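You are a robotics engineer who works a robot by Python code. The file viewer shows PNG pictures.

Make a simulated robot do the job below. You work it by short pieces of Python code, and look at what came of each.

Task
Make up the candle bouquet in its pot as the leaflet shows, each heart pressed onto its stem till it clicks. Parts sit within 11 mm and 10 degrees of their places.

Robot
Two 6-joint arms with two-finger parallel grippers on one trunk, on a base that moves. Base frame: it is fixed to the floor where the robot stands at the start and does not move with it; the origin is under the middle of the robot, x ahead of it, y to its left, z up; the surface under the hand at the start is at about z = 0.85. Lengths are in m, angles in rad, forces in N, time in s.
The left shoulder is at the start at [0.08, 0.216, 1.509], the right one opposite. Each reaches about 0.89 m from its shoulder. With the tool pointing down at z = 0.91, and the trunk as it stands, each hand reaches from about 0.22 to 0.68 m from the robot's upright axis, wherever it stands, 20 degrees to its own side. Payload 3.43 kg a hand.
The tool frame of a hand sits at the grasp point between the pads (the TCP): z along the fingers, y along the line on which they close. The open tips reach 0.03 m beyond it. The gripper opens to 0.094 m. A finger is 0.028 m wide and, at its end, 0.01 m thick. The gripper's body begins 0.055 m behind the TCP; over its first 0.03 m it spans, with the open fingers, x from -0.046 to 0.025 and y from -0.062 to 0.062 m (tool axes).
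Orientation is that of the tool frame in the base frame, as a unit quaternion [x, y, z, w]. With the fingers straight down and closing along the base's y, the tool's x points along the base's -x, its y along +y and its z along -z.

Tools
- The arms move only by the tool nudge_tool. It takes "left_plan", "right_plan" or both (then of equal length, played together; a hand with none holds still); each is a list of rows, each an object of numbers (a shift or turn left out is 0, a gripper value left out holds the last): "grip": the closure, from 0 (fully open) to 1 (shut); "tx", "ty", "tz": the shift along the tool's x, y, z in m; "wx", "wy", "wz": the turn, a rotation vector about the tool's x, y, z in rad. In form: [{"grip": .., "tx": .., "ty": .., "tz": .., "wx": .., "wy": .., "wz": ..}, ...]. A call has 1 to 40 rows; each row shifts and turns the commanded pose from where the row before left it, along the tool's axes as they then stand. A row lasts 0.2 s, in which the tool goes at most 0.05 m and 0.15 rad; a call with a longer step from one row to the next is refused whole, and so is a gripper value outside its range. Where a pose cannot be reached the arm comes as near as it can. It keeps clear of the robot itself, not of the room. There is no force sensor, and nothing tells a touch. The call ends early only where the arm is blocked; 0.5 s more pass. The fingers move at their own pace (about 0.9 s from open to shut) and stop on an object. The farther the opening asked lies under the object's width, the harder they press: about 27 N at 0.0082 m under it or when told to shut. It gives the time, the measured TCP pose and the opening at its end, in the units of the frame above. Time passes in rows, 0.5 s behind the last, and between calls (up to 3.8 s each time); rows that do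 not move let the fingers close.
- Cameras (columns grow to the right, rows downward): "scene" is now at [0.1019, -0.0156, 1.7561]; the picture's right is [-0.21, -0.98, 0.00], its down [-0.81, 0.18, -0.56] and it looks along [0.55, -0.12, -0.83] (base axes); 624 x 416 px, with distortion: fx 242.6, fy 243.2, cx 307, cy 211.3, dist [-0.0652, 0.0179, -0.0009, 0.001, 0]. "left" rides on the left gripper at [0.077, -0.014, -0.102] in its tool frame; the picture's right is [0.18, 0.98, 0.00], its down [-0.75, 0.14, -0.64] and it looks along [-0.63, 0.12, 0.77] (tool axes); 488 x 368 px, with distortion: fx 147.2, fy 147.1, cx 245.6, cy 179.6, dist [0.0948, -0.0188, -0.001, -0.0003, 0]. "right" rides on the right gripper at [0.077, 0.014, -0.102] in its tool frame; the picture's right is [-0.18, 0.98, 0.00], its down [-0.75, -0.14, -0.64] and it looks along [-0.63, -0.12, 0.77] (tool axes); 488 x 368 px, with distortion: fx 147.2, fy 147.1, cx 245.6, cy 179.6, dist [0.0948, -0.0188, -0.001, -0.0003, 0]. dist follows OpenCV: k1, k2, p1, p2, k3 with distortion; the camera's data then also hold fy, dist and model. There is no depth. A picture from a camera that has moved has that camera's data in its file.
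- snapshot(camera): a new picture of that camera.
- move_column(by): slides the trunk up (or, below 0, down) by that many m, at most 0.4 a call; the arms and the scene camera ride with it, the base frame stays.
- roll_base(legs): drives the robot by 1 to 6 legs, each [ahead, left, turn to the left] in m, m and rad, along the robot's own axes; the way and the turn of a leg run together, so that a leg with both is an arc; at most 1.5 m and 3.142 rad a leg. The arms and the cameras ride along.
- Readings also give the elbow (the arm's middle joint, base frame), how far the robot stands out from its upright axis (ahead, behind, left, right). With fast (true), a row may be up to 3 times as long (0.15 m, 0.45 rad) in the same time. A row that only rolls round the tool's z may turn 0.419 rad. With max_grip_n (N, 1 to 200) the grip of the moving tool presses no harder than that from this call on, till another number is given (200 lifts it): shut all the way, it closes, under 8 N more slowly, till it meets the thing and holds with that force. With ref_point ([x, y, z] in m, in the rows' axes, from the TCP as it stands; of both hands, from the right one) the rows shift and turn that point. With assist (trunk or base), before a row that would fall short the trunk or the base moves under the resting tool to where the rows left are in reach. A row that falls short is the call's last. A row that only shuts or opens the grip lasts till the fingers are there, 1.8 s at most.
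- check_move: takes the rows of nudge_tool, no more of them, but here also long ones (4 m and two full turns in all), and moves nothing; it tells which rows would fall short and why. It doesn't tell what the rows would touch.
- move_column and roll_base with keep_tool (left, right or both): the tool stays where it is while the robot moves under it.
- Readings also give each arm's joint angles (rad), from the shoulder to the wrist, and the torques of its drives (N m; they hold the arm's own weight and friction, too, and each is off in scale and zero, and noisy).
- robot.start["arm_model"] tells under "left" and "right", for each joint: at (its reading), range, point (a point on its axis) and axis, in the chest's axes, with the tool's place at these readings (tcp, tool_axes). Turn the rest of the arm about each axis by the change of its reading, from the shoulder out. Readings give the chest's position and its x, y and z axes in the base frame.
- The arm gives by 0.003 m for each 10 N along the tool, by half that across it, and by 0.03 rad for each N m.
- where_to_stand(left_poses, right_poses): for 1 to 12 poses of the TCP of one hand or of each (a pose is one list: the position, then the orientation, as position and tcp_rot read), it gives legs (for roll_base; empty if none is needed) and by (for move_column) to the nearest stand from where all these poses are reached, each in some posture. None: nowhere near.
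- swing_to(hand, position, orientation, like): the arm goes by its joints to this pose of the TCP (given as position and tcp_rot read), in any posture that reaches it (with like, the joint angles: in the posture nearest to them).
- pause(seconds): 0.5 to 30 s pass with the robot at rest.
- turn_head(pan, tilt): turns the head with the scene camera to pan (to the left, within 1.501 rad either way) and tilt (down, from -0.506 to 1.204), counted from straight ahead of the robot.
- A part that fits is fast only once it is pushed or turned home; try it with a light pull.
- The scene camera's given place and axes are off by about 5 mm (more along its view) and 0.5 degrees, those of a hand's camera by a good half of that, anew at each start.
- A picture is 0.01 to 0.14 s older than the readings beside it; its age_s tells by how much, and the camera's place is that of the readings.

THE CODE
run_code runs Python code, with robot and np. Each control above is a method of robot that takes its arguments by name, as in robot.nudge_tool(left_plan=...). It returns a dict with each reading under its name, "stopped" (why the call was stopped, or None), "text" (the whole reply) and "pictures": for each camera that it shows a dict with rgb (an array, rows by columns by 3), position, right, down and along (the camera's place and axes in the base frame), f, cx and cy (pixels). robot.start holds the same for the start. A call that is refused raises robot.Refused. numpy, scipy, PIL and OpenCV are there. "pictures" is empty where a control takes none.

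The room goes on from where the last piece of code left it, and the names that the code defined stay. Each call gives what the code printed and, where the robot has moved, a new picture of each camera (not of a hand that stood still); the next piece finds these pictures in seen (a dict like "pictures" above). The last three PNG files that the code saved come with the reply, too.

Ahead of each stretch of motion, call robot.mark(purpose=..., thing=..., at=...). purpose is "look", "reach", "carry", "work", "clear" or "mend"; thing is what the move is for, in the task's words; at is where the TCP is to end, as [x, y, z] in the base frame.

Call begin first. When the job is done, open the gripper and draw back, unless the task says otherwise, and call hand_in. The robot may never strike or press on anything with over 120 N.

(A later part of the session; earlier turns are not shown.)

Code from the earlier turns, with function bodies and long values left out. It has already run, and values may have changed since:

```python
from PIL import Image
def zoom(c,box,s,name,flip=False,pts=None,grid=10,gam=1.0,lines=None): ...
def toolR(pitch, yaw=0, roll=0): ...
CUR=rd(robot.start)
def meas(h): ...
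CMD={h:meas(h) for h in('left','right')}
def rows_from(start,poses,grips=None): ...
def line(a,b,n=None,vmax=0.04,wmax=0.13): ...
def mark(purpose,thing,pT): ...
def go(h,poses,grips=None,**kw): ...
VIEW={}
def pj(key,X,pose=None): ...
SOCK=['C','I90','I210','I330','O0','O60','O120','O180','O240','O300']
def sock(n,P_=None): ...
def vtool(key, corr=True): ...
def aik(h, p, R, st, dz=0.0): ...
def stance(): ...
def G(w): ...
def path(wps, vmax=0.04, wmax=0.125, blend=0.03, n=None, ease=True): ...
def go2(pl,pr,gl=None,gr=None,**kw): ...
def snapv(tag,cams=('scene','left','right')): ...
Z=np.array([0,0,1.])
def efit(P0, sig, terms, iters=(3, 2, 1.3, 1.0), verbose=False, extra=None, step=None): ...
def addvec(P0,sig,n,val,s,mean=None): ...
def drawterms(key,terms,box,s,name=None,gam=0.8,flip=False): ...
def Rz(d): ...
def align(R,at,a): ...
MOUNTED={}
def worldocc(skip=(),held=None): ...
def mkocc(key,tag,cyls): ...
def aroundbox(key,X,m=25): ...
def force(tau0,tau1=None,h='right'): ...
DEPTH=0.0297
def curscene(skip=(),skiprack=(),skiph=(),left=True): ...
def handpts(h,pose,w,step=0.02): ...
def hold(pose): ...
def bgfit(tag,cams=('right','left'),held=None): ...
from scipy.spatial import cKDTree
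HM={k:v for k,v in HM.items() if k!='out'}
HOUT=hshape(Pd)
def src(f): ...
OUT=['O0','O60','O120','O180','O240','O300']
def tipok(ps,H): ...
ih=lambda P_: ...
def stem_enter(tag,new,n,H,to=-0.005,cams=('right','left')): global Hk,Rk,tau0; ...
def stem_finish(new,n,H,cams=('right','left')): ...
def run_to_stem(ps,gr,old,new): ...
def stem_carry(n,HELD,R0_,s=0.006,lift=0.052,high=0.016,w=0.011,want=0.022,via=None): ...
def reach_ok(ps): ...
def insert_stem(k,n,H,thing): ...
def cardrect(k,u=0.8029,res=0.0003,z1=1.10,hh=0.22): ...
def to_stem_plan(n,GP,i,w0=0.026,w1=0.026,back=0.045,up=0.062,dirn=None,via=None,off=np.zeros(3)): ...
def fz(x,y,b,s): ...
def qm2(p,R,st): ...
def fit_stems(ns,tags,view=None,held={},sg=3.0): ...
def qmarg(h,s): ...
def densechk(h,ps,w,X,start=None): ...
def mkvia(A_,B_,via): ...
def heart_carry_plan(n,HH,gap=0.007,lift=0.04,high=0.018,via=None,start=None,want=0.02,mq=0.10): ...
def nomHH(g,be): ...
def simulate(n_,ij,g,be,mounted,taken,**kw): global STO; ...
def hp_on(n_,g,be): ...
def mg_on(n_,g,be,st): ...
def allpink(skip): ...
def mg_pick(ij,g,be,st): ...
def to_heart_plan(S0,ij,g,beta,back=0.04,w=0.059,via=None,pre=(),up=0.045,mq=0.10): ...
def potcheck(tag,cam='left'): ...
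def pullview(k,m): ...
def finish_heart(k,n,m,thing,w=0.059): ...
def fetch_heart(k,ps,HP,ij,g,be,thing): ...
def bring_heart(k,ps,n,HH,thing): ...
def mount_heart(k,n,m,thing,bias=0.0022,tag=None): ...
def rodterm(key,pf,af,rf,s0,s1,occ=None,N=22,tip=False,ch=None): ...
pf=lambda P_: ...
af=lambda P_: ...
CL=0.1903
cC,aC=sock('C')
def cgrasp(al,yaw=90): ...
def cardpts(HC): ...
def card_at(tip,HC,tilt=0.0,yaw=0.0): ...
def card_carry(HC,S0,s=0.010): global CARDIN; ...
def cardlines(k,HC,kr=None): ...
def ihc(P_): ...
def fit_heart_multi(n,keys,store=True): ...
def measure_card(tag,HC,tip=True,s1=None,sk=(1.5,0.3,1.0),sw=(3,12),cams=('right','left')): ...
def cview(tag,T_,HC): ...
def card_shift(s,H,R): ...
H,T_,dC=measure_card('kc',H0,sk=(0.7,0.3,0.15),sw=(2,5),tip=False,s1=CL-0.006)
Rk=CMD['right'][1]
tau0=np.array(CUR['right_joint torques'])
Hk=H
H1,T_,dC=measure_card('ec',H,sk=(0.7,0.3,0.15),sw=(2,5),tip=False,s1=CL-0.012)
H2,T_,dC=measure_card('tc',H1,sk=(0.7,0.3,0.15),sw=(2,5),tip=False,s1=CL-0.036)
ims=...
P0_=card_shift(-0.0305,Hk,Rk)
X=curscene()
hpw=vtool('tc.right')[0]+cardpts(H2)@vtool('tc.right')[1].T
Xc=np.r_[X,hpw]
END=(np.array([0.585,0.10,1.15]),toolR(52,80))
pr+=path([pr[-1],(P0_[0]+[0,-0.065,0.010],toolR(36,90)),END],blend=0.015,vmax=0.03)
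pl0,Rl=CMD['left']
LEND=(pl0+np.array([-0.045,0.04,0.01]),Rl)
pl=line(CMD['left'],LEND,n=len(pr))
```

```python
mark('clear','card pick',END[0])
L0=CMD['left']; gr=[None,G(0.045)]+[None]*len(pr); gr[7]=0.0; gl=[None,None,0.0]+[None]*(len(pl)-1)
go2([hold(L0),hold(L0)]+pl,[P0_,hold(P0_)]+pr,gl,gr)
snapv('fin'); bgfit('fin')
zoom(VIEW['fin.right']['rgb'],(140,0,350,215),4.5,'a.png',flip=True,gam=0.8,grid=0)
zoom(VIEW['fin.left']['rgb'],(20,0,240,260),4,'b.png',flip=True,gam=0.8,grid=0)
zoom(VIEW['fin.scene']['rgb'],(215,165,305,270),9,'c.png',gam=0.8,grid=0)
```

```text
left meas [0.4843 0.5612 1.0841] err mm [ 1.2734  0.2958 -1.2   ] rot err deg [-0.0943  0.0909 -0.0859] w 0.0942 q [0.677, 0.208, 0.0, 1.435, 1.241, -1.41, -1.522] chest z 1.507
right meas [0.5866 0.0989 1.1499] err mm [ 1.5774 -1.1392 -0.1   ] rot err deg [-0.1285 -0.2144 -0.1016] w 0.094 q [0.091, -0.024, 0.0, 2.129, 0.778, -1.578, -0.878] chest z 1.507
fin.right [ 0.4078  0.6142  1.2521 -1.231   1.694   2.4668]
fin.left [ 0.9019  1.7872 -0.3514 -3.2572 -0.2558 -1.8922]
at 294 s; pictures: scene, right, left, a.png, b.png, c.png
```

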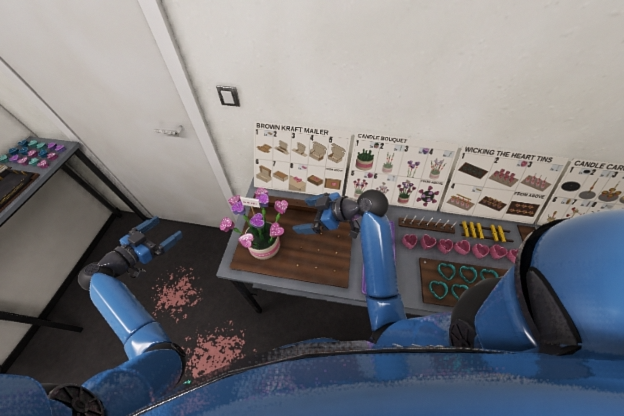

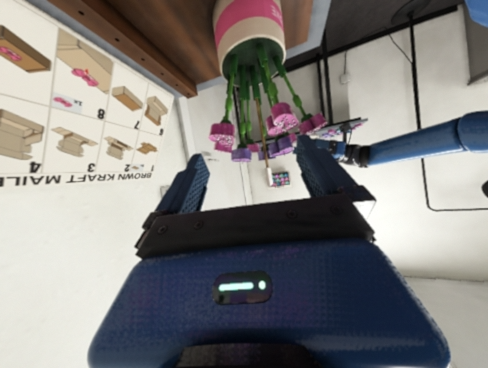

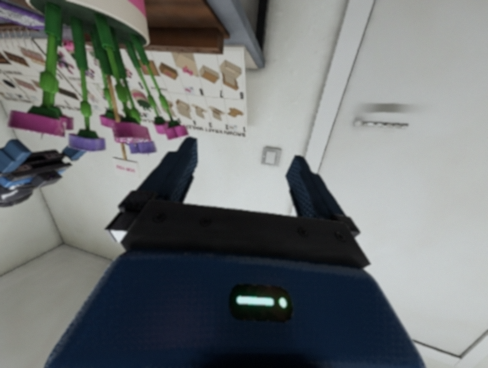

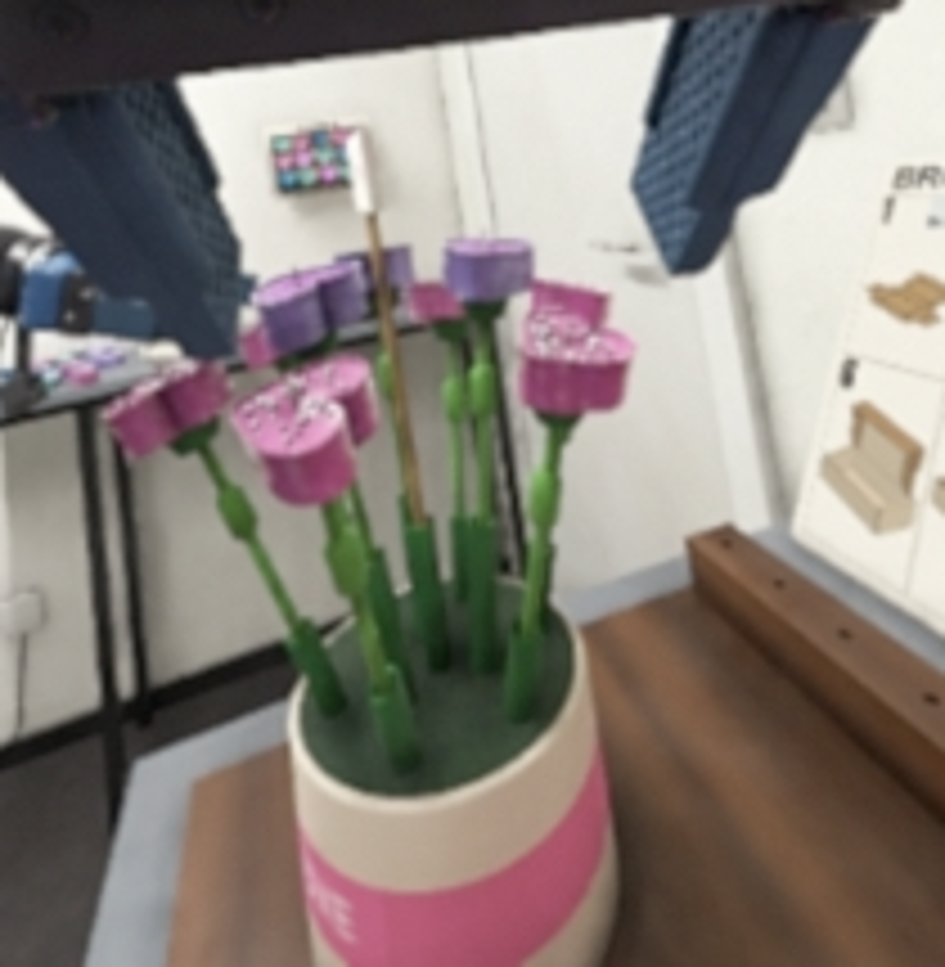

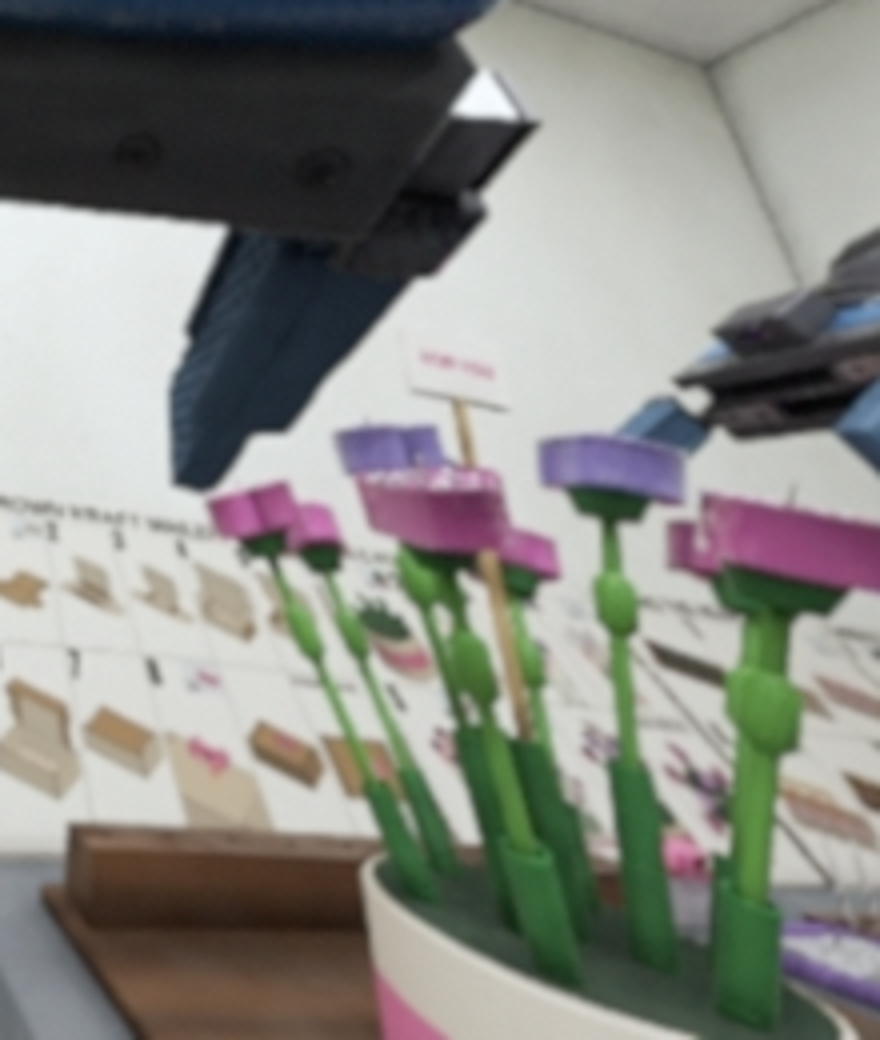

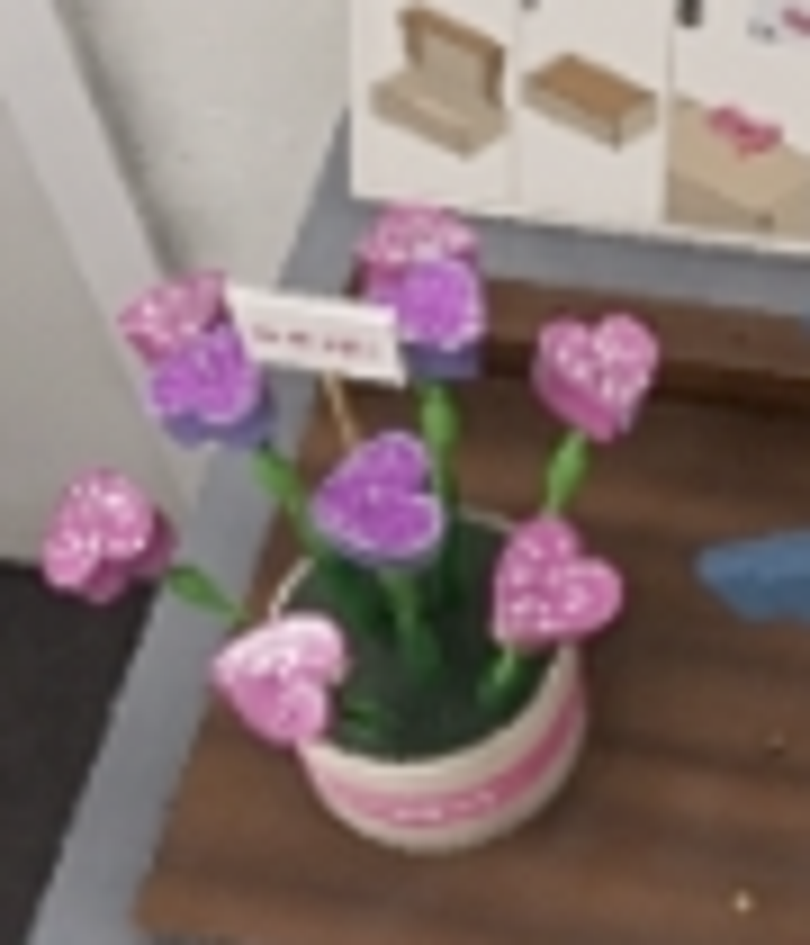

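```python
TT=[]
for n_ in ['I90','I210','I330']+OUT:
    TT+=fit_heart_multi(n_,['fin.right','fin.left','tc.right','ec.right','tc.left'],store=False)
# the card: stick from both hand cameras, yaw from the card's lower edge and outline
P0={};sig={}; addvec(P0,sig,'a',np.zeros(2),[40,40]); addvec(P0,sig,'p',np.zeros(2),[0.3,0.3]); P0['yaw']=0; sig['yaw']=8; P0['z']=0; sig['z']=3
ax_=lambda P_:np.array([P_['a0']*1e-3,P_['a1']*1e-3,1])/np.linalg.norm([P_['a0']*1e-3,P_['a1']*1e-3,1]); pv=lambda P_:cC+[P_['p0']*1e-3,P_['p1']*1e-3,-0.015]
potcy=[(*sock(m_),0.0065,-0.07,0.0) for m_ in SOCK]
Tq=[rodterm(k_,pv,ax_,lambda P_:0.0027,0.02,0.152,occ=mkocc(k_,'fin',worldocc()+potcy),N=45) for k_ in('fin.right','fin.left')]
def cardw(P_): return pv(P_)+ax_(P_)*(CL-0.0297+0.015-0.0014+P_['z']*1e-3),align(Rz(P_['yaw']),Z,ax_(P_))
Pq,SG=efit(P0,sig,Tq,iters=(5,3,2,1.3,1.0)); c_,Rw=cardw(Pq); print('card centre off',(c_-cC-Z*(CL-0.0297))*1e3,'tilt %.1f'%np.degrees(np.arccos(Rw[2,2])),[len(t['r']) for t in Tq])
ims=[]
for k_ in('fin.right','fin.left','fin.scene'):
    for yw in(0,8):
        Rw_=align(Rz(yw),Z,Rw[:,2]); cb=np.array([c_+Rw_@[x,y,z] for x in(-.003,.003) for y in(-.029,.029) for z in(-.018,.018)]); u_,v_=pj(k_,c_[None])[0].astype(int)
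        ims.append(np.array(zoom(VIEW[k_]['rgb'],(u_-18,v_-18,u_+18,v_+18),12,'a.png',flip='scene' not in k_,gam=1.3,grid=0,lines=[pj(k_,cb[[0,1,3,2,0]]),pj(k_,cb[[4,5,7,6,4]])])))
Image.fromarray(np.vstack([np.hstack(ims[0::2]),np.hstack(ims[1::2])])).save('a.png')
drawterms('fin.right',TT,(195,60,335,175),7,'b.png',flip=True)
```

```text
I90   off 4.6 mm (rad 4.4 tang -1.3 ax 0.2) yaw -4.4 +-0.9 total angle 4.7 moved 0.6 [27, 61, 26, 39, 34, 31, 34, 45, 37, 33]
I210  off 9.2 mm (rad 5.5 tang 7.2 ax 1.5) yaw -3.6 +-0.6 total angle 4.7 moved 4.9 [9, 33, 48, 60, 23, 32, 17, 28, 48, 66]
I330  off 5.4 mm (rad 5.3 tang -0.6 ax 0.0) yaw -1.0 +-0.7 total angle 1.9 moved 1.6 [24, 61, 0, 1, 31, 55, 24, 52, 1, 0]
O0    off 6.7 mm (rad 6.4 tang 1.9 ax -0.2) yaw 2.7 +-1.0 total angle 4.1 moved 1.3 [2, 50, 47, 56, 22, 38, 14, 35, 42, 52]
O60   off 5.7 mm (rad 5.7 tang -0.0 ax -0.1) yaw -0.7 +-1.7 total angle 2.2 moved 0.5 [32, 29, 50, 79, 33, 27, 32, 30, 53, 63]
O120  off 4.8 mm (rad 4.8 tang -0.0 ax 0.2) yaw -0.6 +-0.7 total angle 4.2 moved 0.8 [2, 2, 45, 58, 0, 39, 0, 45, 42, 58]
O180  off 5.2 mm (rad 5.2 tang 0.3 ax 0.5) yaw -0.7 +-0.7 total angle 2.4 moved 0.4 [39, 36, 36, 96, 30, 41, 31, 33, 46, 53]
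O240  off 6.3 mm (rad 6.2 tang 0.8 ax 0.5) yaw -1.6 +-1.2 total angle 3.1 moved 1.3 [43, 47, 21, 19, 0, 4, 0, 0, 43, 28]
O300  off 6.1 mm (rad 6.0 tang 1.1 ax 0.3) yaw -1.3 +-0.7 total angle 2.9 moved 1.4 [35, 66, 36, 39, 0, 26, 0, 19, 33, 36]
card centre off [-2.7411  6.0696 -1.5317] tilt 2.2 [60, 17]
at 294 s; pictures: a.png, b.png
```

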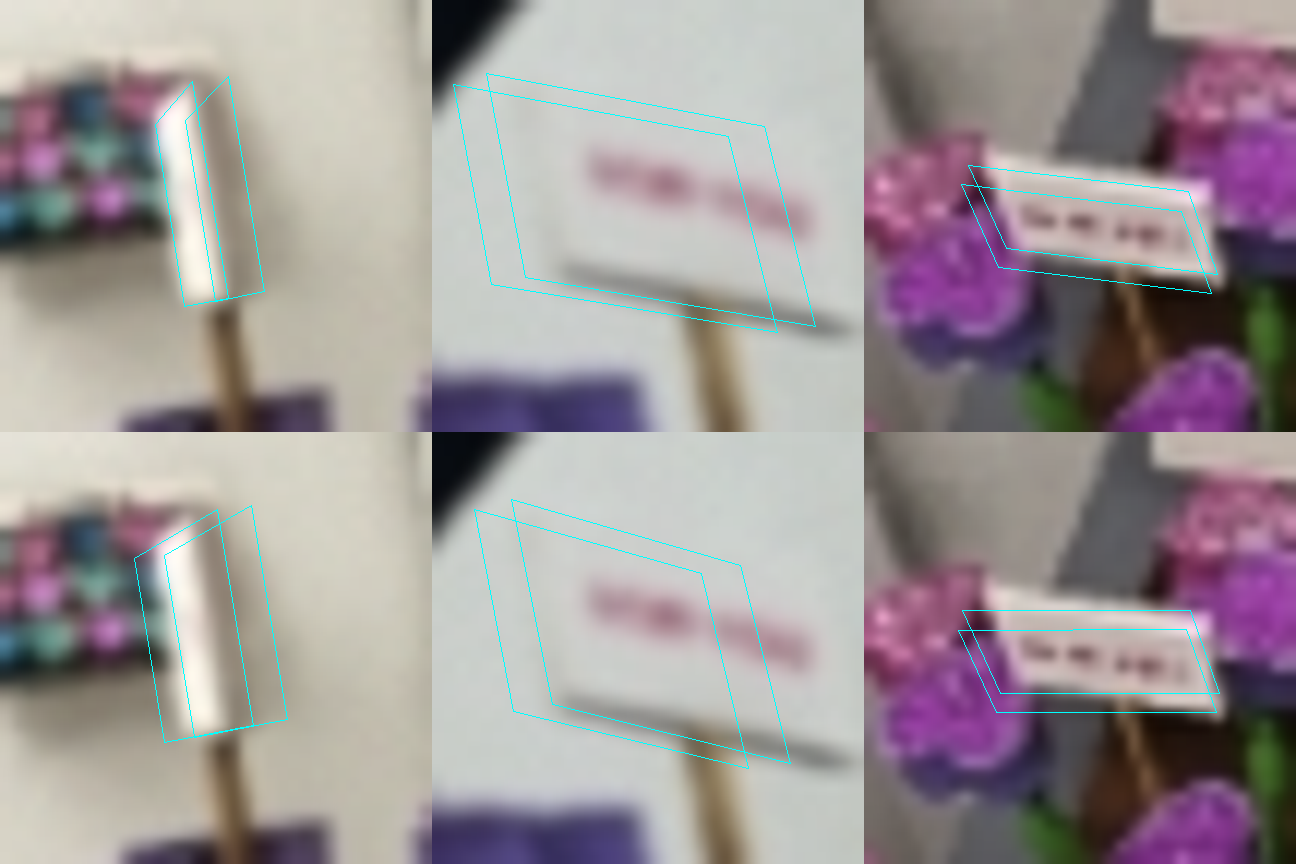

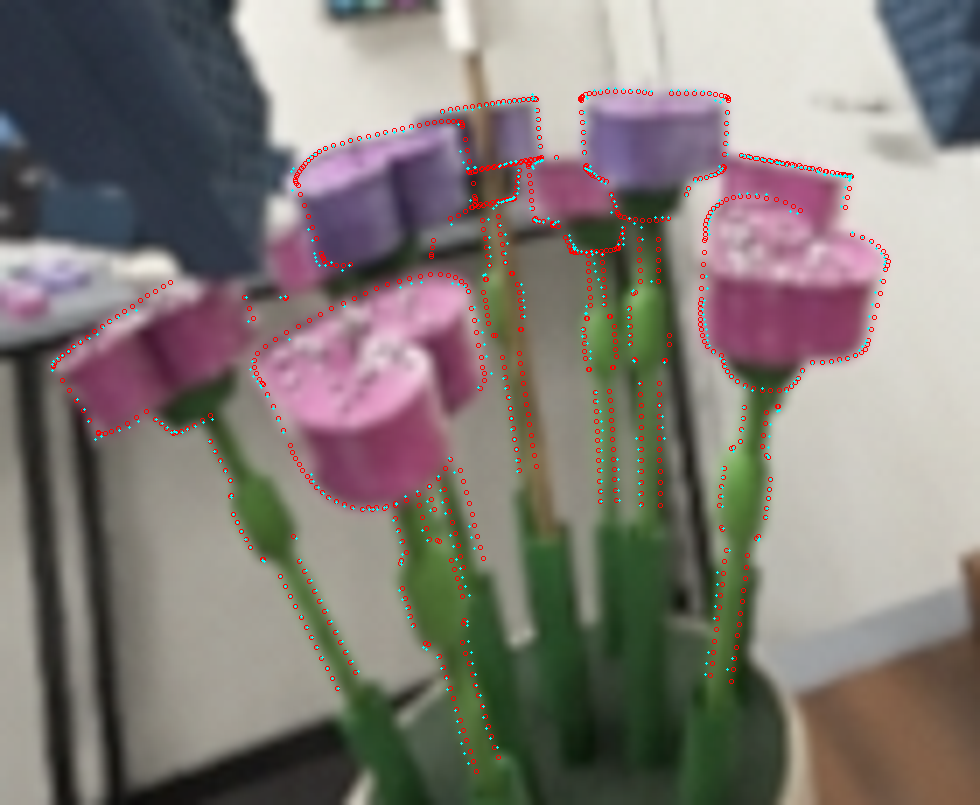

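```python
n_='I210'; th,Rh=MOUNTED[n_]; ims=[]
for k_ in('ic.right','tc.right','fin.right','fin.left'):
    top_=th+np.c_[HOUT,np.zeros(len(HOUT))]@Rh.T; bot_=top_-Rh[:,2]*HM['ht']; b=aroundbox(k_,np.r_[top_,bot_],6)
    im=zoom(VIEW[k_]['rgb'],b,min(420/(b[2]-b[0]),500/(b[3]-b[1])),'a.png',flip=True,gam=0.9,grid=0,lines=[pj(k_,np.r_[top_,top_[:1]]),pj(k_,np.r_[bot_,bot_[:1]])]); ims.append(np.pad(np.array(im),((0,505-im.height),(0,5),(0,0))))
Image.fromarray(np.hstack(ims)).save('a.png')
for ks in(['fin.right','fin.left'],['tc.right','tc.left'],['ic.right','kc.right','ec.right','ic.left']): fit_heart_multi('I210',ks,store=False)
P0['a1']=-20; P0['a0']=-15; Pq,SG=efit(P0,sig,Tq,iters=(3,2,1.3,1.0)); c_,Rw=cardw(Pq); print('card centre off',(c_-cC-Z*(CL-0.0297))*1e3,'tilt %.1f'%np.degrees(np.arccos(Rw[2,2])),[len(t['r']) for t in Tq])
ims=[]
for k_ in('fin.right','fin.left','fin.scene'):
    Rw_=align(Rz(0),Z,Rw[:,2]); cb=np.array([c_+Rw_@[x,y,z] for x in(-.003,.003) for y in(-.029,.029) for z in(-.018,.018)]); u_,v_=pj(k_,c_[None])[0].astype(int)
    ims.append(np.array(zoom(VIEW[k_]['rgb'],(u_-18,v_-18,u_+18,v_+18),12,'b.png',flip='scene' not in k_,gam=1.3,grid=0,lines=[pj(k_,cb[[0,1,3,2,0]]),pj(k_,cb[[4,5,7,6,4]])])))
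Image.fromarray(np.hstack(ims)).save('b.png')
```

```text
I210  off 5.8 mm (rad 5.2 tang 2.4 ax 1.1) yaw -3.5 +-1.4 total angle 4.1 moved 0.1 [16, 45, 50, 69]
I210  off 9.6 mm (rad 5.5 tang 7.7 ax 1.6) yaw -3.1 +-0.8 total angle 4.4 moved 5.3 [23, 31, 48, 65]
I210  off 9.6 mm (rad 5.4 tang 7.6 ax 2.1) yaw -3.6 +-0.5 total angle 4.8 moved 5.4 [11, 29, 13, 32, 17, 27, 46, 63]
card centre off [-4.1132 -3.1483 -1.4807] tilt 1.7 [59, 54]
at 294 s; pictures: a.png, b.png
```

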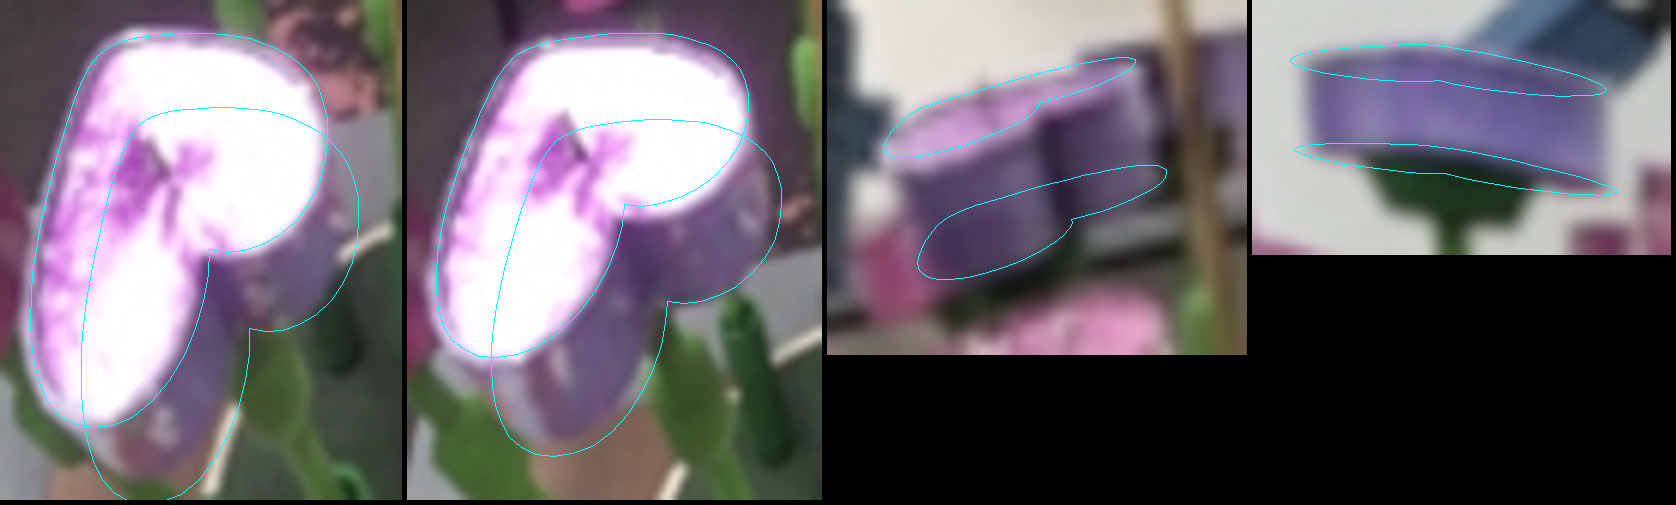

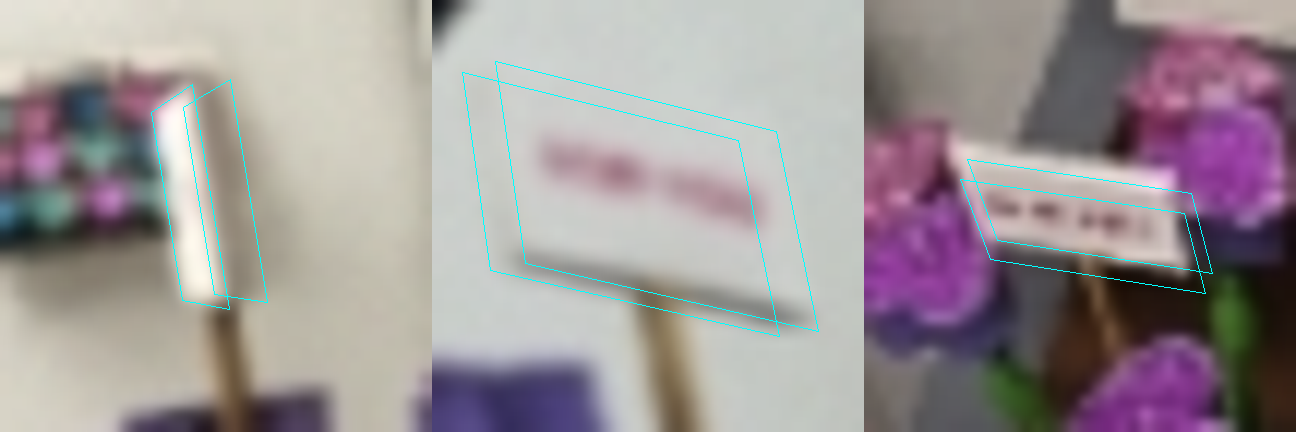

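```python
a0_=robot.start['pictures']['scene']['rgb']; a1_=VIEW['fin.scene']['rgb']
Image.fromarray(np.vstack([np.array(Image.fromarray(x).resize((1092,728),Image.BICUBIC)) for x in(a0_,a1_)])).save('a.png')
Xall=np.r_[curscene(left=False),c_+np.array([[0,y,z] for y in(-.03,0,.03) for z in(-.018,.018)])]
for h in('left','right'): print(h,'nearest part of the bouquet %.0f mm'%(cKDTree(Xall).query(handpts(h,meas(h),0.094,0.01))[0].min()*1e3),CUR[h+'_grip_width'])
```

```text
left nearest part of the bouquet 121 mm 0.0942
right nearest part of the bouquet 66 mm 0.094
at 294 s; pictures: a.png
```

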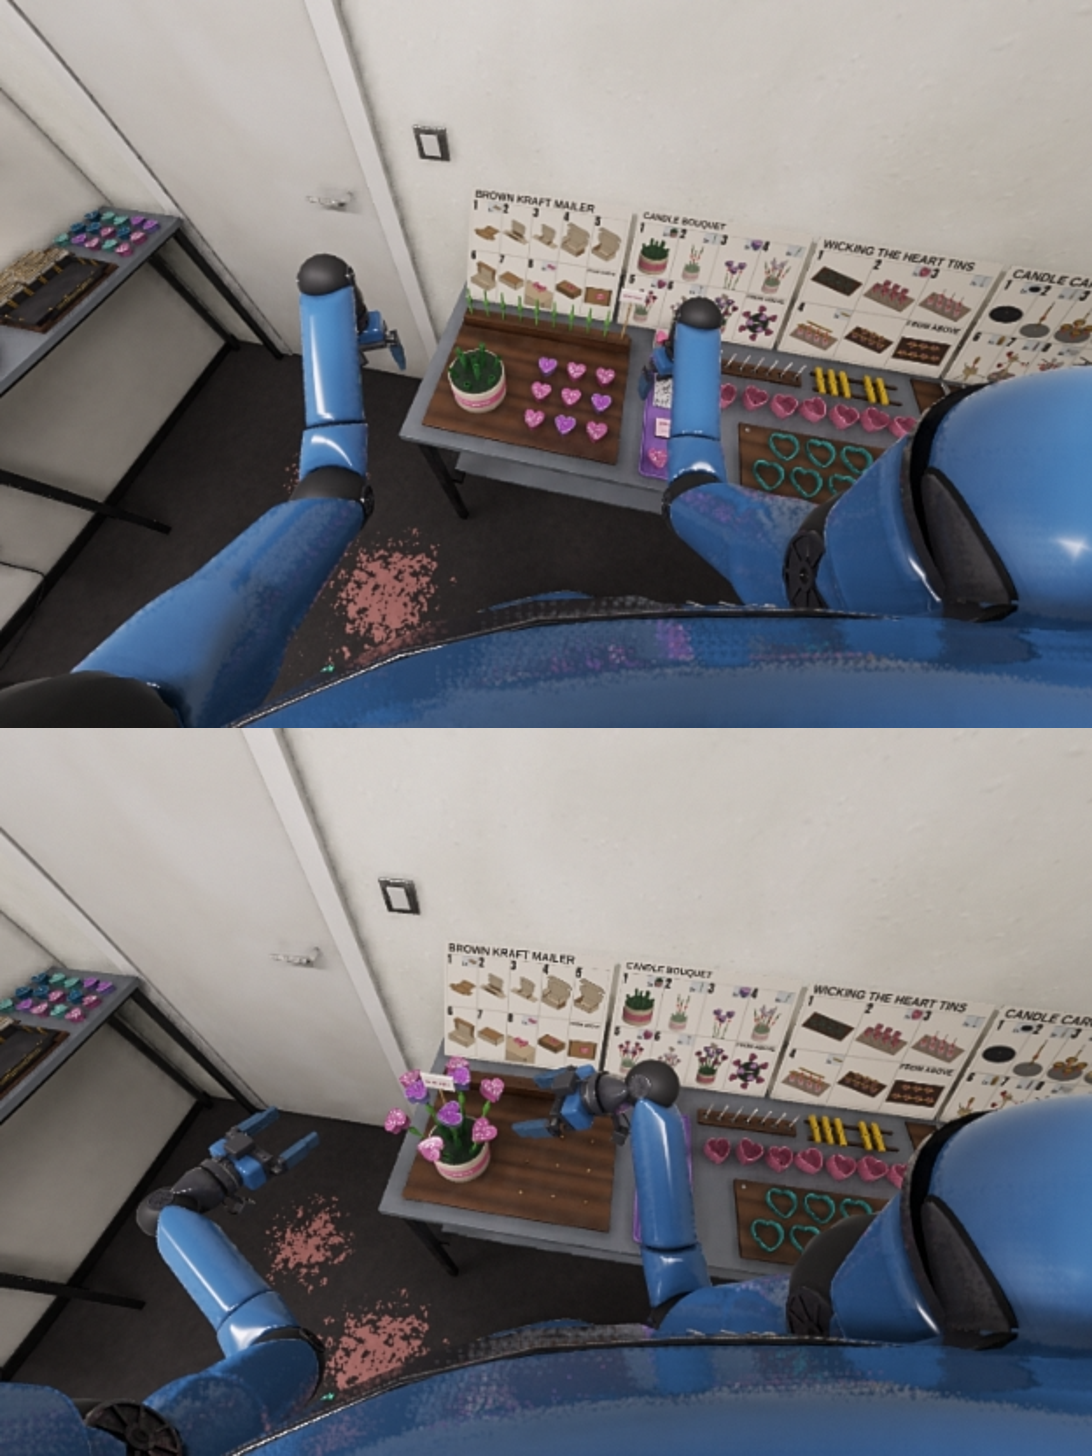

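Request:
hand_in()

```text
Handed in.
```

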